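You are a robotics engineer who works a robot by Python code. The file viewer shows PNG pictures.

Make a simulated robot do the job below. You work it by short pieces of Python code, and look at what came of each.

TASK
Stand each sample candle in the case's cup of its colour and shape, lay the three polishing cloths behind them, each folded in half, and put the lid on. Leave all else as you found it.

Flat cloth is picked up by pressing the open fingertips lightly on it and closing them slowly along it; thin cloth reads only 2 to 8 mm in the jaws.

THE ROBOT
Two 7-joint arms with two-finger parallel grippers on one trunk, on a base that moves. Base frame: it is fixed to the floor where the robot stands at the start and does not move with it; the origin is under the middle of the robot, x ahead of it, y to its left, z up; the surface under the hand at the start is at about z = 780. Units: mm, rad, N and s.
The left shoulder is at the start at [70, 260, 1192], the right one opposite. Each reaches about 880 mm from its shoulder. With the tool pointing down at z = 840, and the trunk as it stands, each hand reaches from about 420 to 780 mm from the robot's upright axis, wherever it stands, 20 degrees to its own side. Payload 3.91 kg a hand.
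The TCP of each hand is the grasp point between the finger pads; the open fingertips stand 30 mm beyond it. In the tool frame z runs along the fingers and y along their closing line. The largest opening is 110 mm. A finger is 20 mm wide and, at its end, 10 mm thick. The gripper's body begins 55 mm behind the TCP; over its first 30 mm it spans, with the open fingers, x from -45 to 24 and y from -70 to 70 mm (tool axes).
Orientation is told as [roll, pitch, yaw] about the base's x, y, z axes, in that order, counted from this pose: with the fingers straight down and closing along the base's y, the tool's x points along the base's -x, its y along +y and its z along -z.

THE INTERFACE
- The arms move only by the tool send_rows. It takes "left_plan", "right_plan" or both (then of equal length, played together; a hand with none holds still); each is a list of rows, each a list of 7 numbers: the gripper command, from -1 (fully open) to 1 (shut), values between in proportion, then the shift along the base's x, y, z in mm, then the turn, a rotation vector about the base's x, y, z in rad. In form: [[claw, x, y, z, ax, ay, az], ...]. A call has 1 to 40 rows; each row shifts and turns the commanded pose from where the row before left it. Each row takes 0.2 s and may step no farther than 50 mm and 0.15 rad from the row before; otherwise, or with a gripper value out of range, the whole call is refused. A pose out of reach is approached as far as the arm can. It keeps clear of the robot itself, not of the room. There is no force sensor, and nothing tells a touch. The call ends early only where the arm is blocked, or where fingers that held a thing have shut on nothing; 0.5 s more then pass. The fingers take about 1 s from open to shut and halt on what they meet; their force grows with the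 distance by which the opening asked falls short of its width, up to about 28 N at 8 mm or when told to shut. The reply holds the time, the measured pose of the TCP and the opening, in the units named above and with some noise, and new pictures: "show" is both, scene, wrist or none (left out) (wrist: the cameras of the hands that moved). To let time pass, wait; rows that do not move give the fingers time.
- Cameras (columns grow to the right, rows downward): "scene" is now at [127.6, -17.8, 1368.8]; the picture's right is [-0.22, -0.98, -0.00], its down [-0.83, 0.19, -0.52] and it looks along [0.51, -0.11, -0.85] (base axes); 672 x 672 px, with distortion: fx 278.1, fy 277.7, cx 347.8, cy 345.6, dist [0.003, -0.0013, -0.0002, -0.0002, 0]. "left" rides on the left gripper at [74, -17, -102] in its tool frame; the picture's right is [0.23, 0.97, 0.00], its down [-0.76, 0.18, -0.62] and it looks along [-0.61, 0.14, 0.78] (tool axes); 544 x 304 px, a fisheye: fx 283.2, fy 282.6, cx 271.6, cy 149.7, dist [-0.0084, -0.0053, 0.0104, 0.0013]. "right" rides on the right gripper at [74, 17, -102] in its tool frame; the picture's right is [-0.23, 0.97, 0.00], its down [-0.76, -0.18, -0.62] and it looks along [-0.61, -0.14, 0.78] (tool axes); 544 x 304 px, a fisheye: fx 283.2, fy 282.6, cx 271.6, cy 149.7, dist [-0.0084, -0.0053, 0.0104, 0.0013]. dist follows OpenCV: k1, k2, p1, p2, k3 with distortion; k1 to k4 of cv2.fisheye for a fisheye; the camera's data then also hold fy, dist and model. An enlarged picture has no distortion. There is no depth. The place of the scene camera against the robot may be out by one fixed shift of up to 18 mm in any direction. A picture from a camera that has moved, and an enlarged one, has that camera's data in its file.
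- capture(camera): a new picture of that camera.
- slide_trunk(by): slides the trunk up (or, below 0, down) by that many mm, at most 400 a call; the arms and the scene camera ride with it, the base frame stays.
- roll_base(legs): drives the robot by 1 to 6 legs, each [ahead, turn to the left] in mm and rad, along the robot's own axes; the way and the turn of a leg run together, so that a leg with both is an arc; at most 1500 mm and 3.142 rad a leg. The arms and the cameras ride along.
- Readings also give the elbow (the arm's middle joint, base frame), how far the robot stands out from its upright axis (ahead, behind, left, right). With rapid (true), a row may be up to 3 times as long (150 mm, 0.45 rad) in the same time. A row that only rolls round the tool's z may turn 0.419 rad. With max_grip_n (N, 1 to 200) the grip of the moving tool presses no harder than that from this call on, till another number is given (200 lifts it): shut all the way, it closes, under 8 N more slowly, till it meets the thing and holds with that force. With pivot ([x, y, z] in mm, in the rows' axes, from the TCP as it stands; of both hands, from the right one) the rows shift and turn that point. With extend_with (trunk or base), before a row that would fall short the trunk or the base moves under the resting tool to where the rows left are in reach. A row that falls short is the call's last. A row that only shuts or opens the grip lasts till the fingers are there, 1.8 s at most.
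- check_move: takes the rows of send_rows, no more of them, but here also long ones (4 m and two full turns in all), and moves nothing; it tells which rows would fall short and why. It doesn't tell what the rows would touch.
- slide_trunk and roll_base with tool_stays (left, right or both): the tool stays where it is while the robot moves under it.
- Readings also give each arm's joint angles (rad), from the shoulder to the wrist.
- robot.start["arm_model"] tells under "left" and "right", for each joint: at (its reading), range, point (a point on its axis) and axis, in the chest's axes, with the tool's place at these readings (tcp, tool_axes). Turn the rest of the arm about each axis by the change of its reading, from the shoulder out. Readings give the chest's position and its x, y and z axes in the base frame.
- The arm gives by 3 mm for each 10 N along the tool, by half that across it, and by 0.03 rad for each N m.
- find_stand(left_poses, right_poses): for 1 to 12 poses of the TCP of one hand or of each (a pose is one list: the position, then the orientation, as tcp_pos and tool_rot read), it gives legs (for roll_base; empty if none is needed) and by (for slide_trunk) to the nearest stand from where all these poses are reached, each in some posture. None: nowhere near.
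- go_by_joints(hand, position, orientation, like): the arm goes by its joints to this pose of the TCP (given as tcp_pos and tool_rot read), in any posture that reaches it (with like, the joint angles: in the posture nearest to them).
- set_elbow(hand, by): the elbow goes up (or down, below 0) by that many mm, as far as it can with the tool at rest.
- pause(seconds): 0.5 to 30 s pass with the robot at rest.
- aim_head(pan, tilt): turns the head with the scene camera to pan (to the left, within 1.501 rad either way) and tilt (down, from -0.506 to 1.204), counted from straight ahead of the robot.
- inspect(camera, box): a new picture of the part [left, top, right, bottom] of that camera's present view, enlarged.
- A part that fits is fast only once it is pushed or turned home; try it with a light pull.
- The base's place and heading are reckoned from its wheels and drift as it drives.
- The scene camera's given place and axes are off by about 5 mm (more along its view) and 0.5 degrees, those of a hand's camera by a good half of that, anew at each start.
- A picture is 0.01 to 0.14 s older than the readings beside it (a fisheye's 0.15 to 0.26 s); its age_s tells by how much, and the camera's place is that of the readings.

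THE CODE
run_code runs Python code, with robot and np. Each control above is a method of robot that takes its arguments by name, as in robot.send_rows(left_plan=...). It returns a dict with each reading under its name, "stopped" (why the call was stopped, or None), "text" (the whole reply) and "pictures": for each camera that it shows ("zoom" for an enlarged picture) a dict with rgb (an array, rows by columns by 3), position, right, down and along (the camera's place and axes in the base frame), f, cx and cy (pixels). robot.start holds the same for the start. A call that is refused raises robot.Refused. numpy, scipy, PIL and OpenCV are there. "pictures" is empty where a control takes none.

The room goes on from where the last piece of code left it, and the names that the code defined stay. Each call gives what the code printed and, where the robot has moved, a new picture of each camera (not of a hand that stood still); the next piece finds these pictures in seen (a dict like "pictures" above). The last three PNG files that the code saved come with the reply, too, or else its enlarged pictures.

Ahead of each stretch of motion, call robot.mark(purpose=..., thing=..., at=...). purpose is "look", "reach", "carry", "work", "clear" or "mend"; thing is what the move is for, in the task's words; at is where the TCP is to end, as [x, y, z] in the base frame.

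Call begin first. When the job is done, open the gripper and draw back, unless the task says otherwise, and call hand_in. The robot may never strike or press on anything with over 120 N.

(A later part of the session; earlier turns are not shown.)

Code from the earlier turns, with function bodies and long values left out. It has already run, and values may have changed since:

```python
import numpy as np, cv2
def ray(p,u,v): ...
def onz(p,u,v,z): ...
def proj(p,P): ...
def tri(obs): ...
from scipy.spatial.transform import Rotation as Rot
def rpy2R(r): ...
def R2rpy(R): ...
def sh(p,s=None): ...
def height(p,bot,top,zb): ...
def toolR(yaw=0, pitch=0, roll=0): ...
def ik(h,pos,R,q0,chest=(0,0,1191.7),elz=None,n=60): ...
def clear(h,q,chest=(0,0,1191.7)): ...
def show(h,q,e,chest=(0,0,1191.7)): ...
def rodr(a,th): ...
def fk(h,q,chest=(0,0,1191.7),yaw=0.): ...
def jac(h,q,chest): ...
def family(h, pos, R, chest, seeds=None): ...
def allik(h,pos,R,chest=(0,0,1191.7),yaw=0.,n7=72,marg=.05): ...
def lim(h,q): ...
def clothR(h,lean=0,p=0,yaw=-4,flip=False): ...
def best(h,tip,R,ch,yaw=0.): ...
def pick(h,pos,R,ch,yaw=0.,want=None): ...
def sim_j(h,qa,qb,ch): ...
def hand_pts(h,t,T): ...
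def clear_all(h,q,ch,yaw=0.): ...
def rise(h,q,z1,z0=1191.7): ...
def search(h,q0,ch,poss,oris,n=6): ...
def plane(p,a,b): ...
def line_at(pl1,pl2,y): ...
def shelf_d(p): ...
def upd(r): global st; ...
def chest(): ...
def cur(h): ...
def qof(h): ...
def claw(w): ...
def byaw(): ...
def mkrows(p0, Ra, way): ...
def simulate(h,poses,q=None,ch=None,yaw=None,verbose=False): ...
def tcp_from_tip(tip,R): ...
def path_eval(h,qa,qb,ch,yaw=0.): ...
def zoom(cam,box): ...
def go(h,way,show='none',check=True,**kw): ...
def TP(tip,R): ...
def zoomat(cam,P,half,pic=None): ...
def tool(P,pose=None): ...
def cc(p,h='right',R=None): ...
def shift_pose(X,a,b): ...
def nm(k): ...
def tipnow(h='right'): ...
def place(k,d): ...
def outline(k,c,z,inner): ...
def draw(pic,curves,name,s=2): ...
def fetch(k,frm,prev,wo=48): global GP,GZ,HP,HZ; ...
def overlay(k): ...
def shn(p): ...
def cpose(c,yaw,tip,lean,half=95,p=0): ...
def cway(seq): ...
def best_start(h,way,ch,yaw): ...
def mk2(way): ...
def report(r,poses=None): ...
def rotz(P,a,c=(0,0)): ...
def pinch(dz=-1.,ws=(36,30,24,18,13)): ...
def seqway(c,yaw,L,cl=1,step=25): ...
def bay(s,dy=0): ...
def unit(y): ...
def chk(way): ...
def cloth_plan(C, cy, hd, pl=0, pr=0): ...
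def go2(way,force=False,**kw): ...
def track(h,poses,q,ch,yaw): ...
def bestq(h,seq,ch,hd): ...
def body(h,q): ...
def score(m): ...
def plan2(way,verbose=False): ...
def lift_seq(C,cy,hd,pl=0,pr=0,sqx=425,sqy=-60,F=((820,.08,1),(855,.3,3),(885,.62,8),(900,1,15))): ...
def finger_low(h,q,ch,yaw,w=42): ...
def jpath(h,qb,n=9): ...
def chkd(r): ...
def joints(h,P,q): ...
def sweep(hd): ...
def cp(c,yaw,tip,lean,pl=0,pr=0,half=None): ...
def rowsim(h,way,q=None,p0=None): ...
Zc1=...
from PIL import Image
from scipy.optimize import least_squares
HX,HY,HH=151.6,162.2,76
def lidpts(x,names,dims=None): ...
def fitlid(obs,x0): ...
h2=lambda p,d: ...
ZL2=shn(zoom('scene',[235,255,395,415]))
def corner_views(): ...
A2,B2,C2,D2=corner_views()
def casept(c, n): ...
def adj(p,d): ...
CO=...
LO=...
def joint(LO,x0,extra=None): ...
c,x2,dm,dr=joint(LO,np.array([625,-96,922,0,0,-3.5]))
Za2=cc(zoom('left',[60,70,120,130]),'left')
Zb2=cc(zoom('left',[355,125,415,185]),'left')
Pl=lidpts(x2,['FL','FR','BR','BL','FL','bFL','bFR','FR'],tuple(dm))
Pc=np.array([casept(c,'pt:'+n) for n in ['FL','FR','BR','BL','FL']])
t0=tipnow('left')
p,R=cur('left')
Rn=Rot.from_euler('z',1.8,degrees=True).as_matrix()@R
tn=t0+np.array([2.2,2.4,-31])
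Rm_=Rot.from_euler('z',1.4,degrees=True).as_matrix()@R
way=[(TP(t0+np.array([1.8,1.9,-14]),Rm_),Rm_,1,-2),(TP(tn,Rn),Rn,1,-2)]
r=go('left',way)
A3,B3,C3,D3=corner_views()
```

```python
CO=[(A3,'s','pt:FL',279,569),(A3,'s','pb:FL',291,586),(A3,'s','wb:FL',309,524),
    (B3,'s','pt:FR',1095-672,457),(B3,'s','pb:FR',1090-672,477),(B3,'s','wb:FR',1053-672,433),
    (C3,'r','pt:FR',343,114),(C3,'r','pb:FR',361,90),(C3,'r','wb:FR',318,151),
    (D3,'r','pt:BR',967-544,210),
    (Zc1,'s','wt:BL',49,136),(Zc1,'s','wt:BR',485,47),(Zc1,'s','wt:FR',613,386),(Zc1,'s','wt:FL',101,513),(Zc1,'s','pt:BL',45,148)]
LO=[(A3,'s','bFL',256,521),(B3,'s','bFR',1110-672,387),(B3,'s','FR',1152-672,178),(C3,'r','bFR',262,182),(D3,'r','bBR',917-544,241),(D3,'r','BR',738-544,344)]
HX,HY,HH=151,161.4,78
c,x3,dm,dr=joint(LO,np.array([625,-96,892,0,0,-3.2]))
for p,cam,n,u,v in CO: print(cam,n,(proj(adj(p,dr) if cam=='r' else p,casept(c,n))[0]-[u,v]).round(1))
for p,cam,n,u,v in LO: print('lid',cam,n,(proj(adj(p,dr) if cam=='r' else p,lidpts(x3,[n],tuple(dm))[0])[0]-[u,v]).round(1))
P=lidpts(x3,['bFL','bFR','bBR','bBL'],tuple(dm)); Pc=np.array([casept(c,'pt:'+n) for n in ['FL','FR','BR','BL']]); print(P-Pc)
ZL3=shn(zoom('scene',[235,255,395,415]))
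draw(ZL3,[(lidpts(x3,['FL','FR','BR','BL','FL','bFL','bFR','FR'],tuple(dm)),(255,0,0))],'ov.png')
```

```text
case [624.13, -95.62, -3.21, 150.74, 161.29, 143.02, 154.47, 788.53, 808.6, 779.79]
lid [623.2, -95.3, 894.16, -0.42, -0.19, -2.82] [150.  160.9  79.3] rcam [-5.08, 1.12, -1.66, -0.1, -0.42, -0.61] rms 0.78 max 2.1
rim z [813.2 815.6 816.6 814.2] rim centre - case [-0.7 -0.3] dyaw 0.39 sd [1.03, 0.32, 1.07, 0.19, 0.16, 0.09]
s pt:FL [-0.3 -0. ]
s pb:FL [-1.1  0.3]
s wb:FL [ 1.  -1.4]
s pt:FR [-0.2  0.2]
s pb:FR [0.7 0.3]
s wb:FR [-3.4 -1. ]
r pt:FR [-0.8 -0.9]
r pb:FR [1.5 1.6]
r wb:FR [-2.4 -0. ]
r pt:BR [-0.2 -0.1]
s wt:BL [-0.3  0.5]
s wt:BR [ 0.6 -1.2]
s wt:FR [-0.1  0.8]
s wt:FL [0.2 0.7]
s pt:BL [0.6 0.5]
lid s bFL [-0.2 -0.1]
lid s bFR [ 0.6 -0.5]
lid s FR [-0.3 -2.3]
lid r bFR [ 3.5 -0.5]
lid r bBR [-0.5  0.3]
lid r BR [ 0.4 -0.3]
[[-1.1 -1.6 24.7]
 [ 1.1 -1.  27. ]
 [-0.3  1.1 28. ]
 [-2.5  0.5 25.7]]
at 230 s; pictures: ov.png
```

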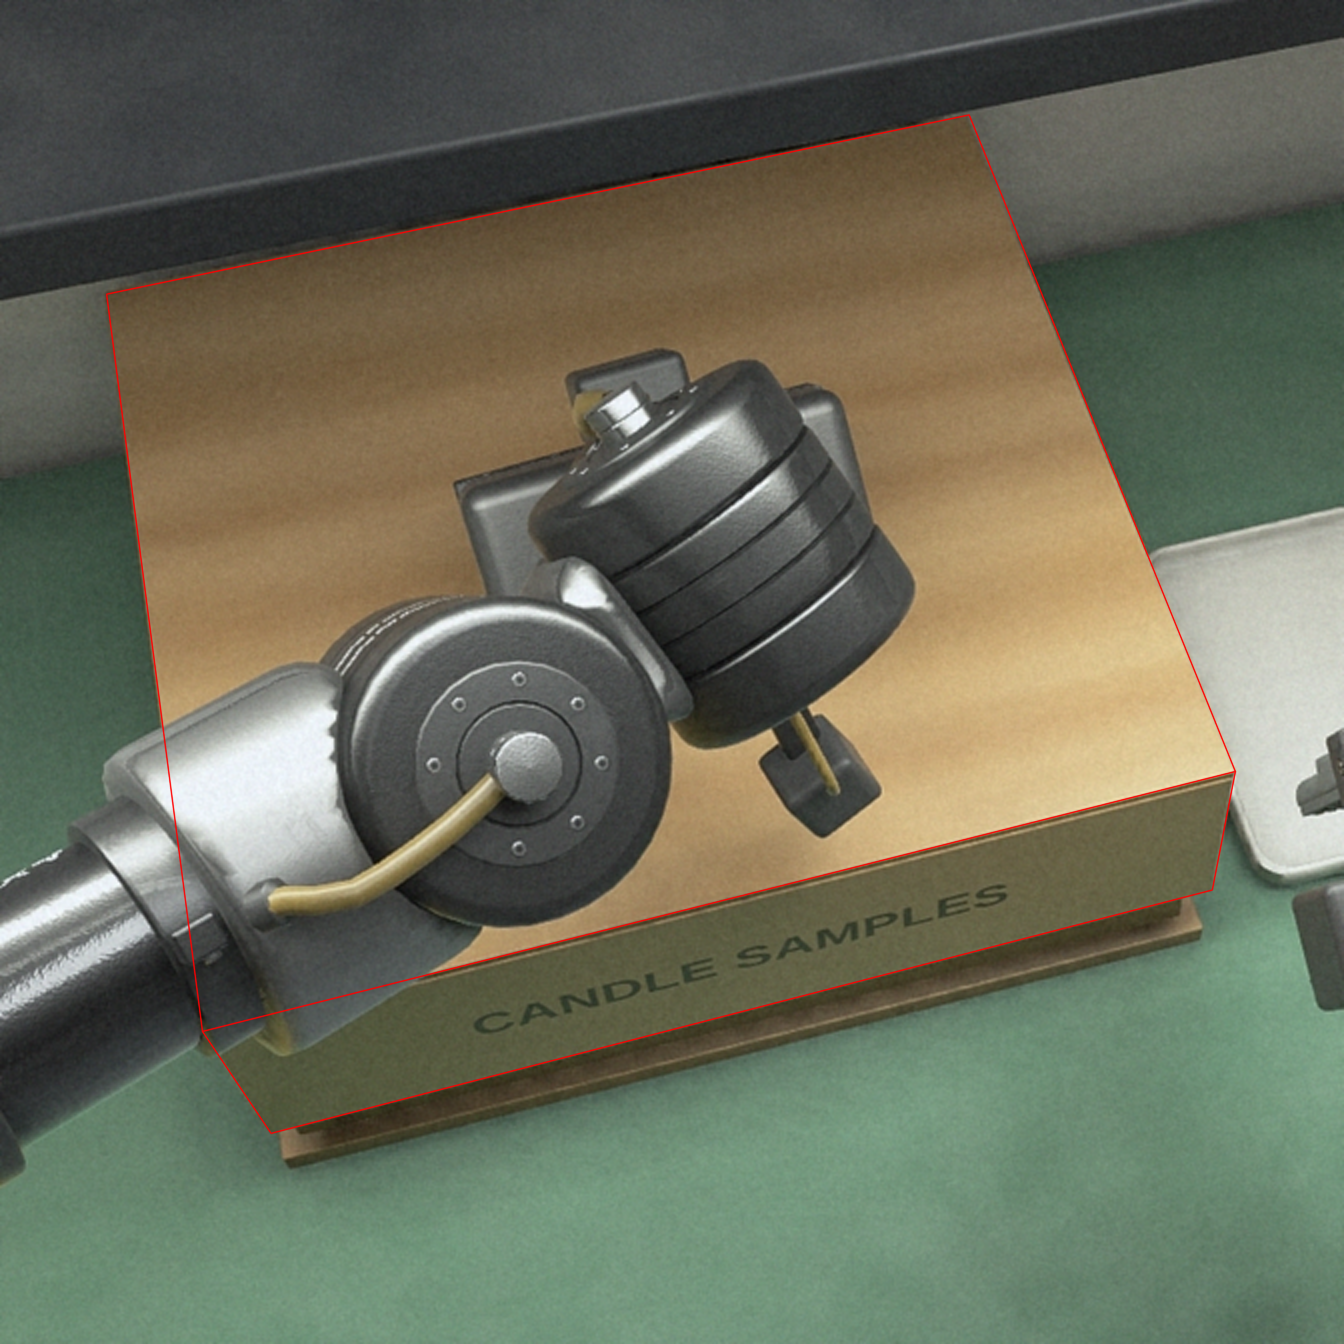

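```python
t0=tipnow('left'); p,R=cur('left')
Rn=Rot.from_euler('xyz',[0.25,0.1,-0.3],degrees=True).as_matrix()@R
way=[(TP(t0+np.array([0.6,0.1,-3]),Rn),Rn,1,-1),(TP(t0+np.array([0.6,0.1,-16]),Rn),Rn,1,-3)]
r=go('left',way); assert not r['stopped']
A4,B4,C4,D4=corner_views()
```

```text
left n=4 stopped=None tip=[636.8 -91.6 885.7] err=[-0.   0.2  0.6] rot=[ 0.2 -0.1  0.1] w=31.2 el=[359.0, 186.0, 1077.0] q=[0.76, -0.02, -1.31, 1.22, 0.19, -1.33, 1.22] shelf=74 cz=1343.8
(672, 672, 3) (544, 544, 3)
at 231 s; pictures: scene, left, sab.png, rcd.png
```

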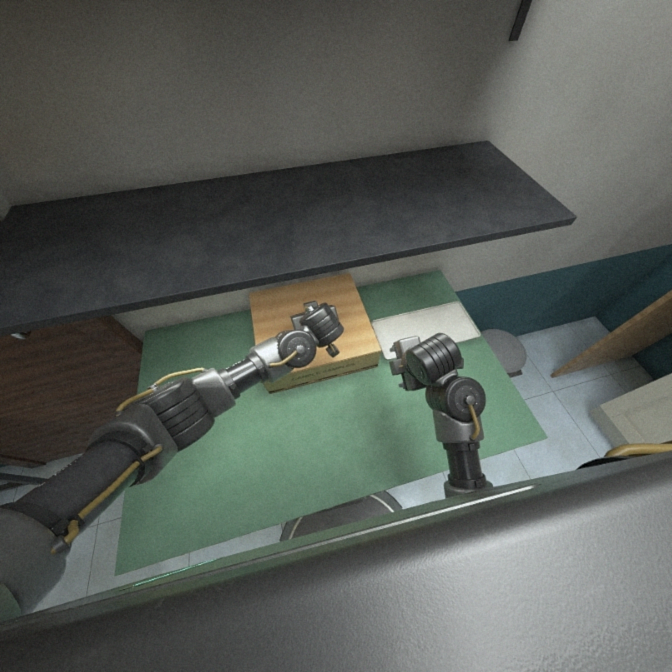

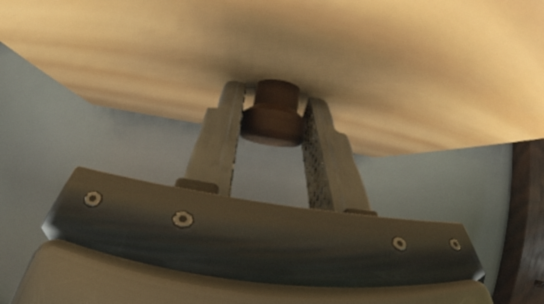

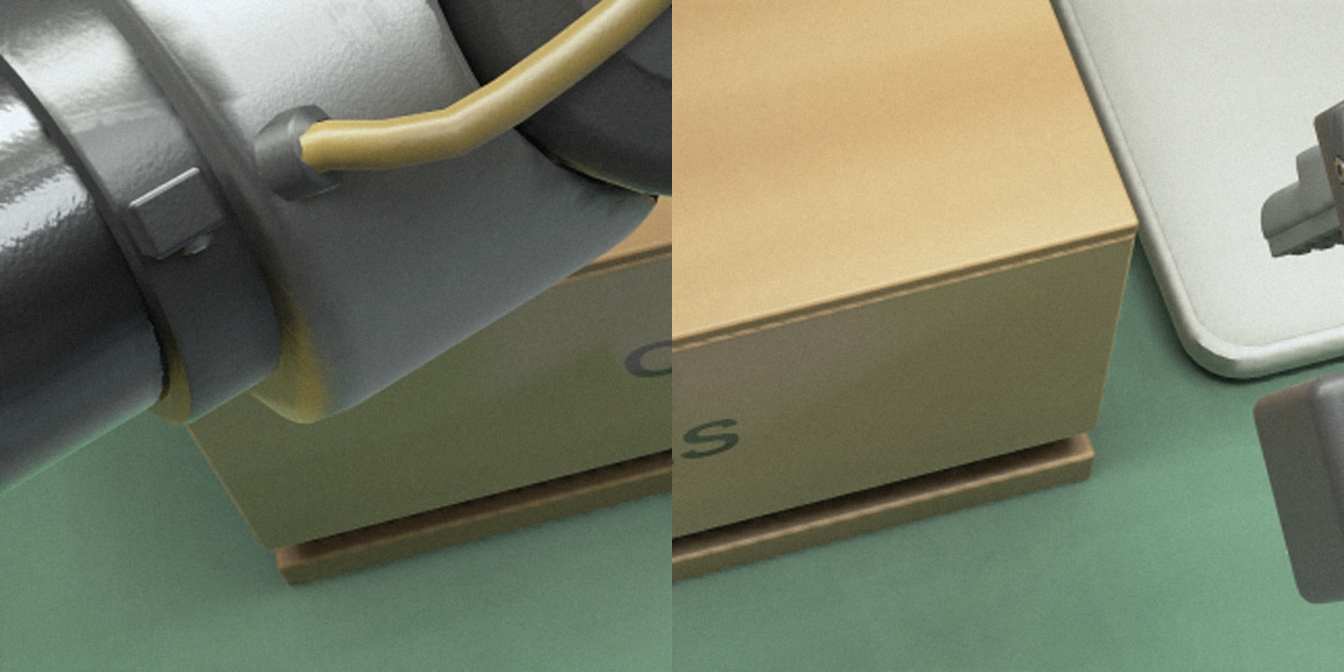

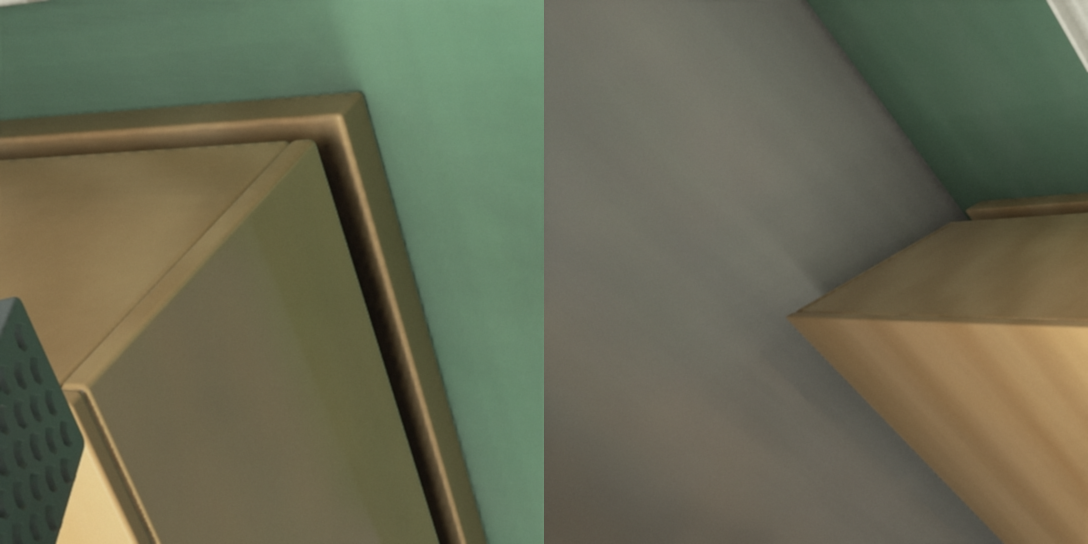

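```python
t0=tipnow('left'); p,R=cur('left')
robot.mark(purpose='work',thing='lid',at=TP(t0+[0,0,-11],R).tolist())
way=[(TP(t0+np.array([0,0,-9]),R),R,1,-2),(TP(t0+np.array([0,0,-15.5]),R),R,1,-2)]
r=go('left',way); assert not r['stopped']
A5,B5,C5,D5=corner_views()
```

```text
left n=4 stopped=None tip=[637.2 -91.6 877.7] err=[0.1 0.  7.2] rot=[-0.1 -0.7  0.1] w=31.2 el=[357.0, 183.0, 1076.0] q=[0.76, -0.03, -1.34, 1.18, 0.21, -1.3, 1.23] shelf=84 cz=1344.1
(672, 672, 3) (544, 544, 3)
at 232 s; pictures: scene, left, sab.png, rcd.png
```

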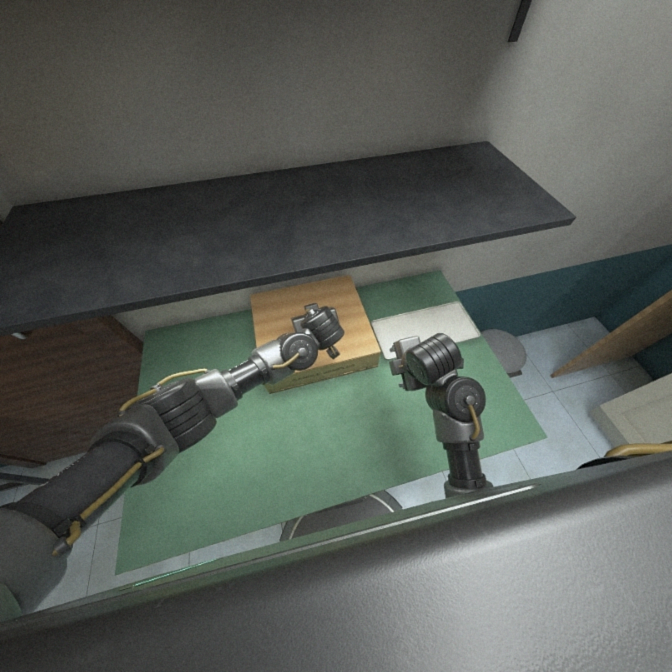

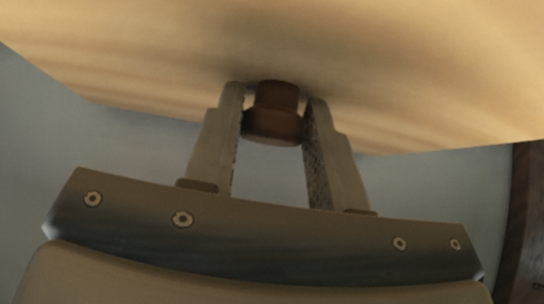

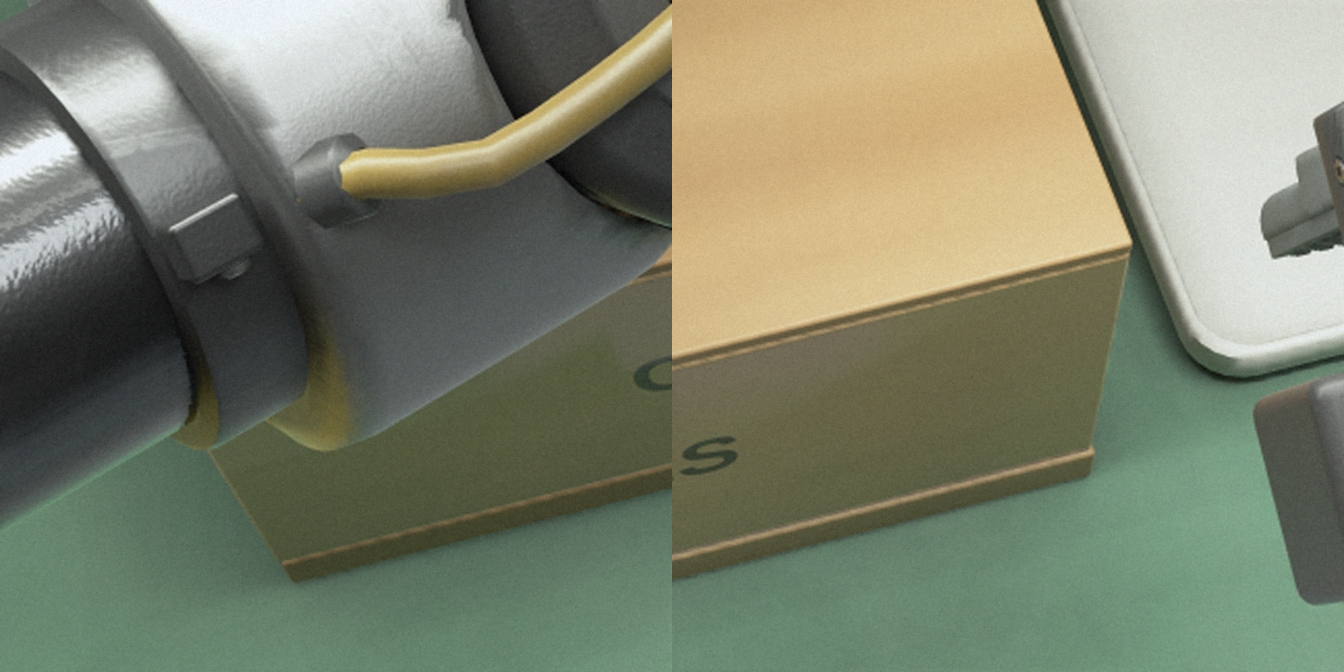

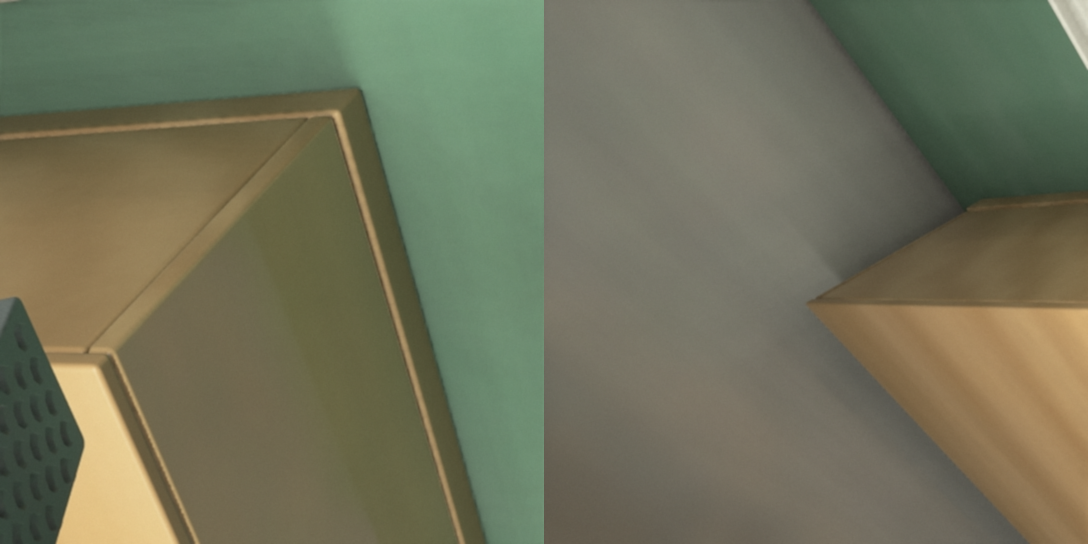

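```python
pl,Rl=cur('left'); pr,Rr=cur('right'); tl=tipnow('left'); tr=tipnow('right')
for endl,yawl in (((420,90,925),-10),((400,120,920),-15),((430,150,925),-10)):
    Re=toolR(yawl,40)
    way=[(TP(tl+[-35,3,42],Rl),Rl,claw(60),-3),(TP(np.array(endl,float),Re),Re,claw(80),45)]
    rowsim('left',way)
for endr in ((370,-350,915),(385,-360,930),(360,-340,900)):
    rowsim('right',[(TP(np.array(endr,float),Rr),Rr,claw(80),-8)])
```

```text
left 9 err 0.0 shelf 49 lim 0.2 elbow 322 cam 133 elz (1072, 1124) [0.86, 0.6, -1.83, 2.31, 0.13, -1.65, 1.6]
left 10 err 0.0 shelf 49 lim 0.13 elbow 322 cam 134 elz (1072, 1164) [1.0, 0.67, -2.0, 2.38, -0.14, -1.56, 1.92]
left 10 err 0.0 shelf 49 lim 0.16 elbow 322 cam 133 elz (1071, 1150) [0.85, 0.8, -1.77, 2.36, 0.01, -1.51, 1.65]
right 8 err 0.0 shelf 126 lim 0.1 elbow 160 cam 114 elz (968, 978) [-0.04, -0.3, 0.47, 2.31, -0.13, -1.78, -2.02]
right 8 err 0.0 shelf 104 lim 0.12 elbow 169 cam 114 elz (968, 977) [0.03, -0.28, 0.48, 2.3, -0.14, -1.84, -2.01]
right 8 err 0.0 shelf 131 lim 0.08 elbow 152 cam 114 elz (968, 980) [-0.09, -0.33, 0.45, 2.31, -0.14, -1.72, -2.01]
at 232 s; pictures: none, as the robot has not moved
```

```python
import itertools
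def boxdist(P):
    d=Rot.from_euler('z',3.2,degrees=True).apply(np.array(P)-[624,-95.6,823]); return np.linalg.norm(np.maximum(np.abs(d)-[151,161.5,43],0))
def tips(p,R,w): return [p+R@np.array([0,s*(w/2+10),30]) for s in(-1,1)]
res=[]
for ex,ey,ez,dy,dp in itertools.product((370,400,430),(-360,-400),(900,930),(0,20,40),(0,15)):
    Re=Rot.from_euler('z',dy,degrees=True).as_matrix()@Rot.from_euler('y',-dp,degrees=True).as_matrix()@Rr
    pe=TP(np.array([ex,ey,ez],float),Re); rows,poses=mkrows(pr,Rr,[(pe,Re,0,-8)])
    s,qe=simulate('right',poses,qof('right')); m,_=track('right',poses,qof('right'),chest(),byaw())
    res.append((s['lim'],m[2],m[3],s['shelf'],round(min(boxdist(t) for t in tips(pe,Re,80))),(ex,ey,ez,dy,dp),qe.round(2).tolist()))
res.sort(key=lambda a:-min(a[0]*1000,a[1]))
for a in res[:12]: print(a)
res=[]
for ex,ey,ez,yw,pt in itertools.product((440,470,500),(40,110,180),(930,950),(0,-15),(45,55)):
    Re=toolR(yw,pt); pe=TP(np.array([ex,ey,ez],float),Re)
    rows,poses=mkrows(pl,Rl,[(TP(tl+[-35,3,42],Rl),Rl,0,-3),(pe,Re,0,-6)])
    s,qe=simulate('left',poses,qof('left')); m,_=track('left',poses,qof('left'),chest(),byaw())
    res.append((s['lim'],m[2],m[3],s['shelf'],round(min(boxdist(t) for t in tips(pe,Re,80))),(ex,ey,ez,yw,pt),s['elz'],qe.round(2).tolist()))
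res=[a for a in res if a[4]>=75 and a[3]>=25]; res.sort(key=lambda a:-a[0])
for a in res[:12]: print(a)
```

```text
(np.float64(0.17), 184, 114, 80, 141, (430, -360, 930, 0, 0), [0.12, -0.23, 0.44, 2.18, -0.23, -1.82, -1.87])
(np.float64(0.16), 184, 114, 93, 126, (430, -360, 900, 0, 0), [0.08, -0.24, 0.46, 2.12, -0.26, -1.72, -1.85])
(np.float64(0.16), 181, 116, 79, 174, (430, -400, 930, 0, 0), [0.19, -0.23, 0.57, 2.14, -0.17, -1.84, -2.04])
(np.float64(0.15), 180, 116, 91, 163, (430, -400, 900, 0, 0), [0.16, -0.25, 0.6, 2.08, -0.21, -1.74, -2.03])
(np.float64(0.14), 174, 114, 95, 144, (400, -360, 930, 0, 0), [0.06, -0.26, 0.47, 2.26, -0.17, -1.84, -1.96])
(np.float64(0.13), 172, 116, 93, 177, (400, -400, 930, 0, 0), [0.14, -0.25, 0.6, 2.22, -0.11, -1.86, -2.14])
(np.float64(0.12), 168, 114, 120, 128, (400, -360, 900, 0, 0), [0.03, -0.29, 0.5, 2.2, -0.21, -1.73, -1.96])
(np.float64(0.11), 164, 115, 115, 151, (370, -360, 930, 0, 0), [0.0, -0.29, 0.49, 2.34, -0.1, -1.85, -2.06])
(np.float64(0.11), 167, 116, 118, 165, (400, -400, 900, 0, 0), [0.12, -0.29, 0.64, 2.16, -0.14, -1.75, -2.16])
(np.float64(0.1), 163, 117, 113, 183, (370, -400, 930, 0, 0), [0.09, -0.28, 0.63, 2.29, -0.03, -1.88, -2.25])
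(np.float64(0.07), 153, 115, 129, 136, (370, -360, 900, 0, 0), [-0.03, -0.33, 0.53, 2.27, -0.13, -1.74, -2.09])
(np.float64(0.07), 154, 117, 129, 171, (370, -400, 900, 0, 0), [0.07, -0.33, 0.68, 2.23, -0.06, -1.77, -2.29])
(np.float64(0.37), 322, 131, 49, 84, (500, 40, 950, -15, 45), (1073, 1080), [0.68, 0.52, -1.42, 2.14, 0.21, -1.51, 1.12])
(np.float64(0.32), 322, 134, 49, 84, (500, 110, 950, 0, 45), (1077, 1127), [0.85, 0.61, -1.66, 2.2, 0.27, -1.66, 1.45])
(np.float64(0.3), 322, 134, 49, 85, (470, 40, 950, -15, 45), (1076, 1115), [0.85, 0.52, -1.69, 2.21, 0.2, -1.57, 1.37])
(np.float64(0.29), 322, 135, 49, 86, (500, 180, 930, 0, 45), (1077, 1165), [0.91, 0.8, -1.8, 2.22, 0.22, -1.48, 1.58])
(np.float64(0.28), 322, 121, 49, 84, (500, 110, 950, -15, 45), (1048, 1080), [0.37, 0.62, -1.06, 2.23, 0.25, -1.4, 0.8])
(np.float64(0.28), 322, 135, 49, 86, (500, 180, 930, -15, 45), (1058, 1080), [0.18, 0.75, -0.7, 2.23, -0.36, -1.2, 1.22])
(np.float64(0.26), 322, 134, 49, 84, (500, 40, 950, 0, 45), (1077, 1108), [0.86, 0.41, -1.66, 2.08, 0.29, -1.75, 1.44])
(np.float64(0.25), 322, 134, 49, 85, (470, 110, 950, 0, 45), (1077, 1145), [0.95, 0.59, -1.83, 2.27, 0.21, -1.73, 1.65])
(np.float64(0.24), 322, 134, 49, 90, (440, 40, 950, -15, 45), (1077, 1140), [0.97, 0.48, -1.89, 2.27, 0.15, -1.65, 1.59])
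(np.float64(0.24), 322, 136, 43, 76, (440, 110, 930, 0, 45), (1077, 1161), [1.05, 0.53, -2.06, 2.28, 0.17, -1.76, 1.89])
(np.float64(0.24), 322, 134, 49, 101, (500, 180, 950, 0, 45), (1077, 1148), [0.8, 0.82, -1.62, 2.27, 0.25, -1.52, 1.43])
(np.float64(0.22), 322, 136, 49, 86, (470, 180, 930, 0, 45), (1077, 1197), [1.1, 0.76, -2.05, 2.29, 0.05, -1.55, 1.94])
at 232 s; pictures: none, as the robot has not moved
```

```python
res=[]
for ex,ey,ez,dy,dp in itertools.product((400,430),(-340,-370),(900,930),(-15,-30,-45),(-10,0,10)):
    Re=Rot.from_euler('z',dy,degrees=True).as_matrix()@Rot.from_euler('y',-dp,degrees=True).as_matrix()@Rr
    pe=TP(np.array([ex,ey,ez],float),Re); rows,poses=mkrows(pr,Rr,[(pe,Re,0,-9)])
    s,qe=simulate('right',poses,qof('right')); m,_=track('right',poses,qof('right'),chest(),byaw())
    dmin=min(min(boxdist(t) for t in tips(p_,R_,80)) for p_,R_ in poses)
    res.append((float(s['lim']),m[2],m[3],s['shelf'],round(dmin),round(min(boxdist(t) for t in tips(pe,Re,80))),(ex,ey,ez,dy,dp),qe.round(2).tolist()))
res.sort(key=lambda a:-min(a[0]*1000,a[1]))
for a in res[:14]: print(a)
```

```text
(0.29, 242, 71, 122, 54, 120, (400, -340, 900, -30, 10), [-0.04, 0.4, -0.25, 2.22, -0.6, -1.67, -0.12])
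(0.33, 242, 72, 110, 53, 97, (430, -340, 900, -30, 10), [0.04, 0.4, -0.3, 2.14, -0.53, -1.66, -0.17])
(0.33, 240, 76, 110, 55, 120, (430, -370, 900, -30, 10), [-0.01, 0.39, -0.19, 2.14, -0.47, -1.6, -0.32])
(0.3, 239, 76, 122, 56, 139, (400, -370, 900, -30, 10), [-0.09, 0.39, -0.14, 2.21, -0.53, -1.6, -0.28])
(0.26, 239, 66, 82, 56, 103, (430, -340, 930, -30, 10), [0.02, 0.27, -0.15, 2.21, -0.55, -1.75, -0.34])
(0.3, 237, 72, 81, 58, 125, (430, -370, 930, -30, 10), [-0.01, 0.25, -0.04, 2.21, -0.49, -1.69, -0.49])
(0.25, 232, 80, 108, 55, 141, (400, -370, 900, -30, 0), [-0.05, 0.08, 0.12, 2.18, -0.37, -1.76, -0.83])
(0.25, 232, 79, 81, 54, 121, (430, -370, 900, -30, 0), [0.03, 0.1, 0.08, 2.1, -0.37, -1.76, -0.79])
(0.26, 230, 97, 129, 53, 125, (400, -340, 900, -15, 10), [-0.18, 0.18, 0.03, 2.25, -0.47, -1.49, -0.81])
(0.32, 230, 97, 114, 52, 107, (430, -340, 900, -15, 10), [-0.09, 0.2, -0.02, 2.17, -0.43, -1.49, -0.81])
(0.23, 251, 63, 100, 56, 109, (430, -370, 900, -45, 10), [0.09, 0.41, -0.32, 2.09, -0.51, -1.78, 0.04])
(0.27, 228, 99, 87, 55, 113, (430, -340, 930, -15, 10), [-0.07, 0.05, 0.11, 2.25, -0.42, -1.6, -1.01])
(0.31, 228, 110, 114, 54, 130, (430, -370, 900, -15, 10), [-0.1, 0.03, 0.19, 2.16, -0.36, -1.47, -1.14])
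(0.28, 227, 110, 128, 55, 149, (400, -370, 900, -15, 10), [-0.17, -0.06, 0.27, 2.23, -0.34, -1.46, -1.28])
at 232 s; pictures: none, as the robot has not moved
```

```python
Rle=toolR(-15,45); ple=TP(np.array([495,40,950.]),Rle)
Rre=Rot.from_euler('z',-15,degrees=True).as_matrix()@Rot.from_euler('y',-10,degrees=True).as_matrix()@Rr; pre=TP(np.array([415,-350,900.]),Rre)
robot.mark(purpose='clear',thing='lid',at=ple.tolist())
r=chkd(robot.send_rows(left_plan=[[1,0,0,6,0,0,0],[claw(66),0,0,0,0,0,0]]))
assert r['left_width']>55
pl,Rl=cur('left'); pr,Rr=cur('right'); tl=tipnow('left')
f=0.3; Rrm=Rot.from_rotvec(Rot.from_matrix(Rre@Rr.T).as_rotvec()*f).as_matrix()@Rr
way=[({'left':(TP(tl+[-35,2,42],Rl),Rl),'right':(pr+(pre-pr)*f,Rrm)},{'left':claw(66),'right':claw(80)},-3),
     ({'left':(ple,Rle),'right':(pre,Rre)},{'left':claw(80),'right':claw(80)},-6)]
r=go2(way)
ZF=shn(zoom('scene',[235,260,395,420])); Image.fromarray(ZF['rgb']).resize((1344,1344),Image.LANCZOS).save('zf.png')
```

```text
left tip=[636.1 -91.9 877.4]  w=65.9 el=[357.0, 184.1, 1075.0] q=[0.76, -0.03, -1.33, 1.19, 0.2, -1.3, 1.23] shelf=83
 right tip=[ 405.  -264.7  884.8]  w=80.3 el=[36.0, -228.0, 966.0] q=[-0.11, -0.1, 0.07, 2.19, -0.43, -1.66, -1.29] shelf=126
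 stopped None chest [   0.3   -0.1 1343.8] yaw -0.105 t 233.2
 sim left 9 err 0.0 shelf 48 lim 0.35 elbow-out 322 cam 132 elz (1072, 1086) [0.71, 0.52, -1.48, 2.16, 0.21, -1.52, 1.17]
 sim right 9 err 0.0 shelf 121 lim 0.3 elbow-out 229 cam 102 elz (965, 968) [-0.15, 0.13, 0.08, 2.21, -0.42, -1.48, -0.93]
 check: every row is in reach
 left tip=[495.4  40.9 949.5] err=[ 0.5  0.9 -0.4] rot=[ 0.2  0.3 -0.1] w=80.0 el=[328.0, 390.0, 1075.0] q=[0.66, 0.52, -1.39, 2.16, 0.12, -1.52, 1.18] shelf=92
 right tip=[ 414.8 -349.9  900.4] err=[-0.2 -0.1  0.4] rot=[0.2 0.1 0.4] w=80.3 el=[14.0, -301.0, 966.0] q=[-0.15, 0.09, 0.11, 2.22, -0.4, -1.48, -1.0] shelf=121
 stopped None chest [   0.6    0.2 1343. ] yaw -0.105 t 235.8
at 236 s; pictures: scene, right, left, zf.png
```

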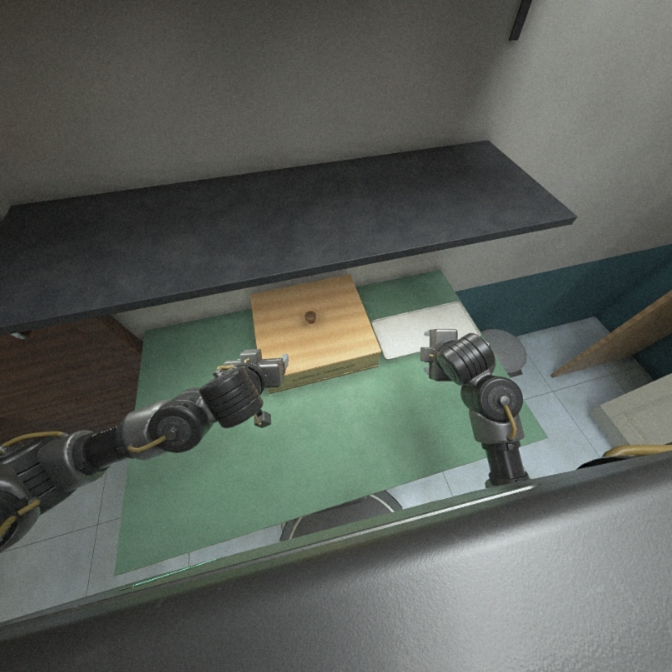

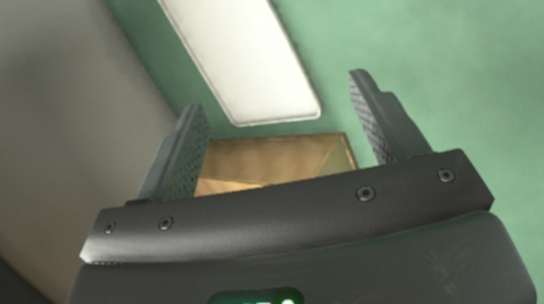

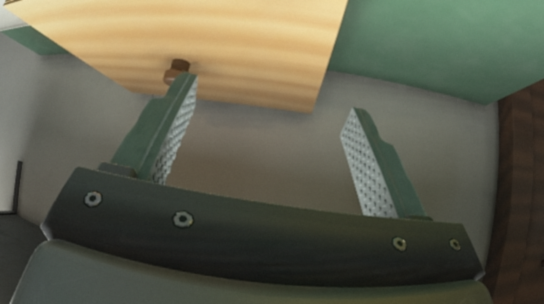

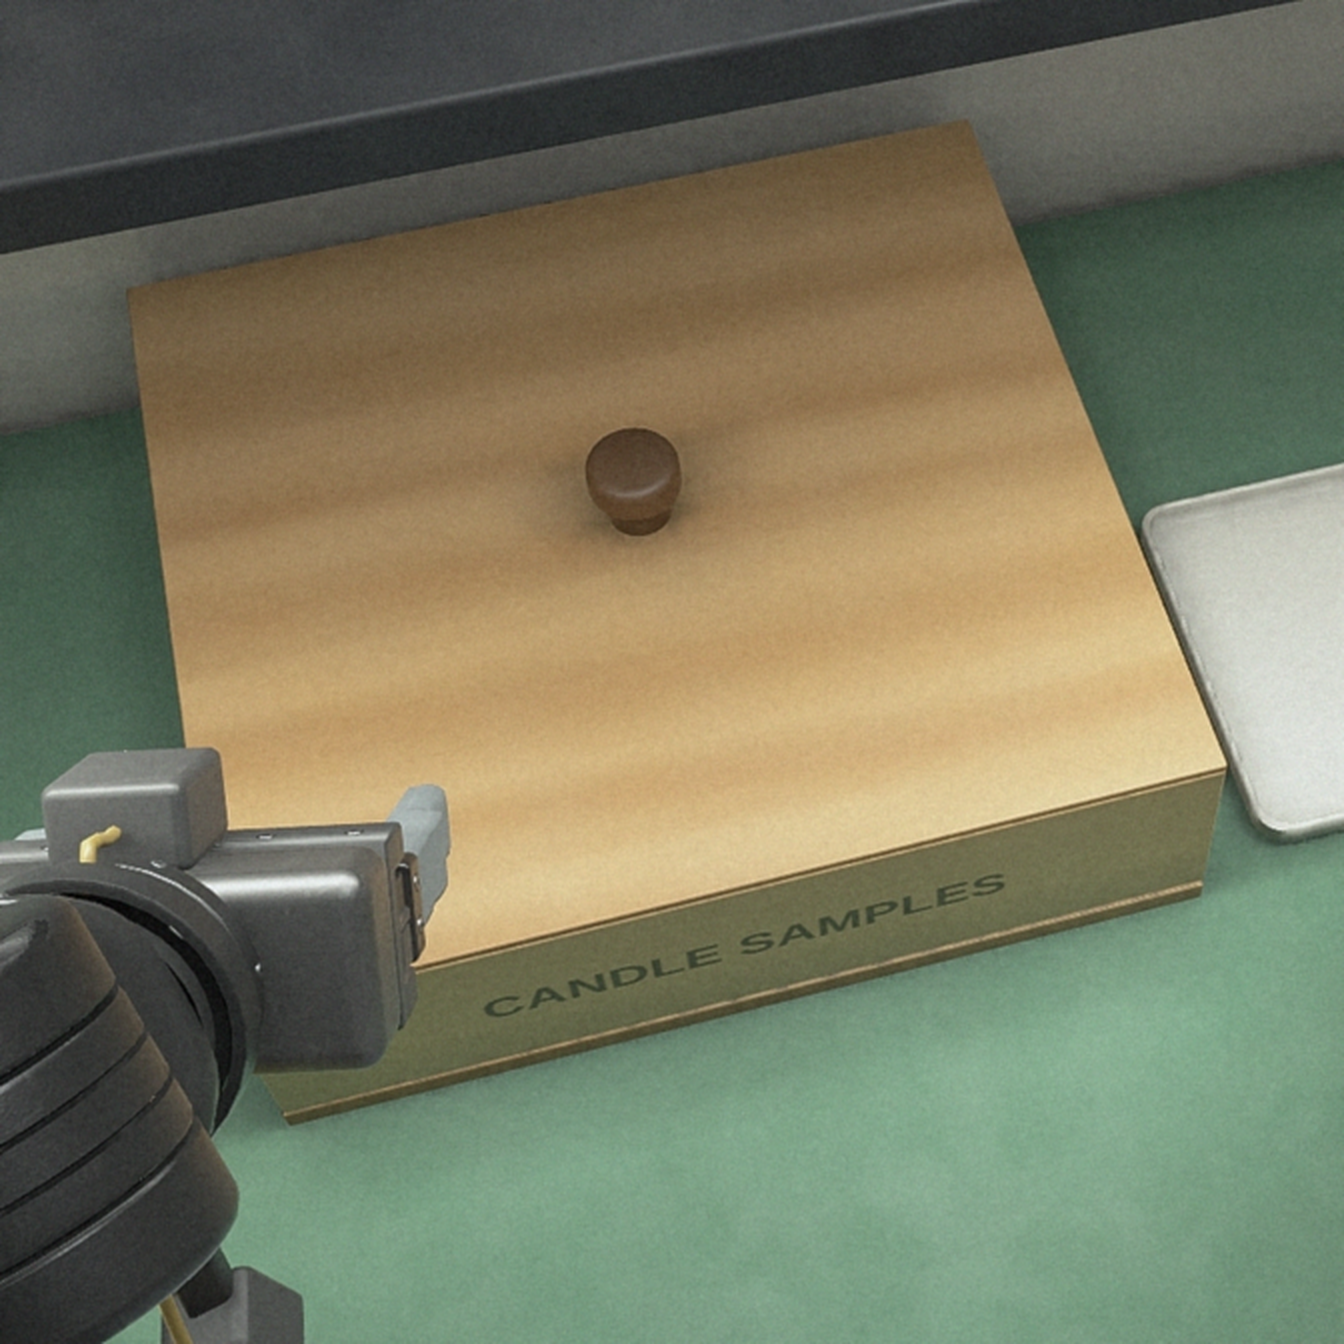

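```python
xf,e=fitlid(h2(ZF,dict(BL=(127,289),BR=(969,121),FR=(1227,765),bFR=(1202,882),bFL=(285,1113))),np.array([624,-95,866,0,0,-3.2]));print(xf.round(2),e)
S=robot.capture(camera='scene')['pictures']['scene']
Image.fromarray(np.hstack([robot.start['pictures']['scene']['rgb'],S['rgb']])).save('cmp.png')
Rz=zoom('right',[200,90,380,200]); Image.fromarray(Rz['rgb']).save('rz.png')
```

```text
[626.  -96.  867.3   0.3   0.1  -2.9] [-0.   0.3 -0.2  0.3  0.1  1.2  0.6 -1.4 -0.6 -0.4]
at 236 s; pictures: cmp.png, rz.png
```

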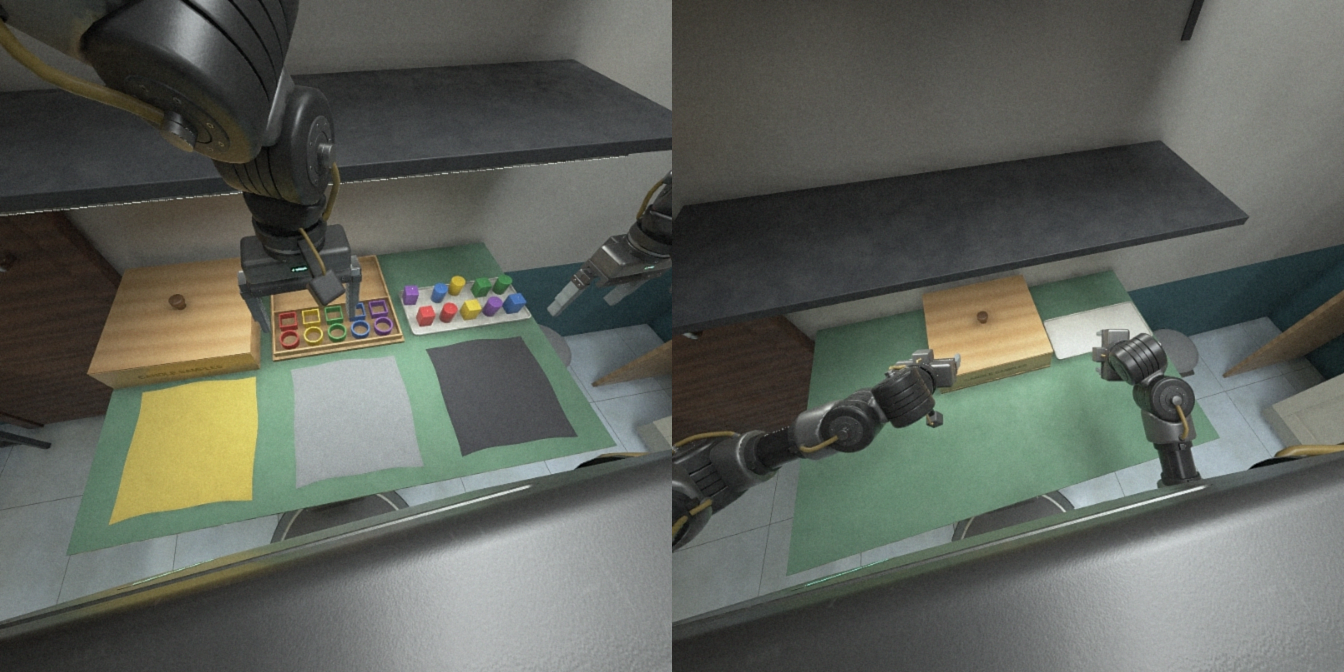

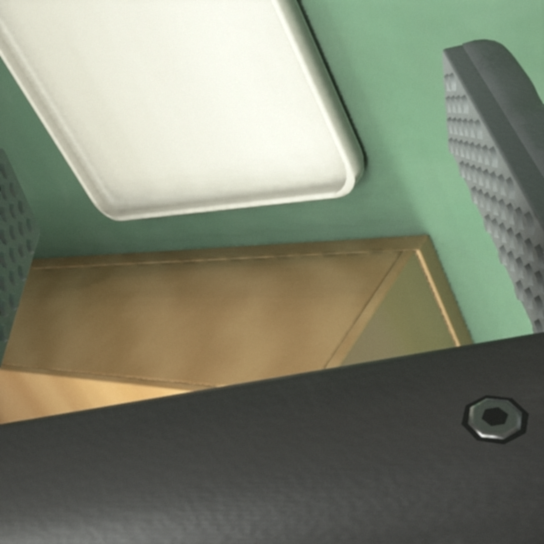

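Request:
hand_in()

```text
Handed in.
```

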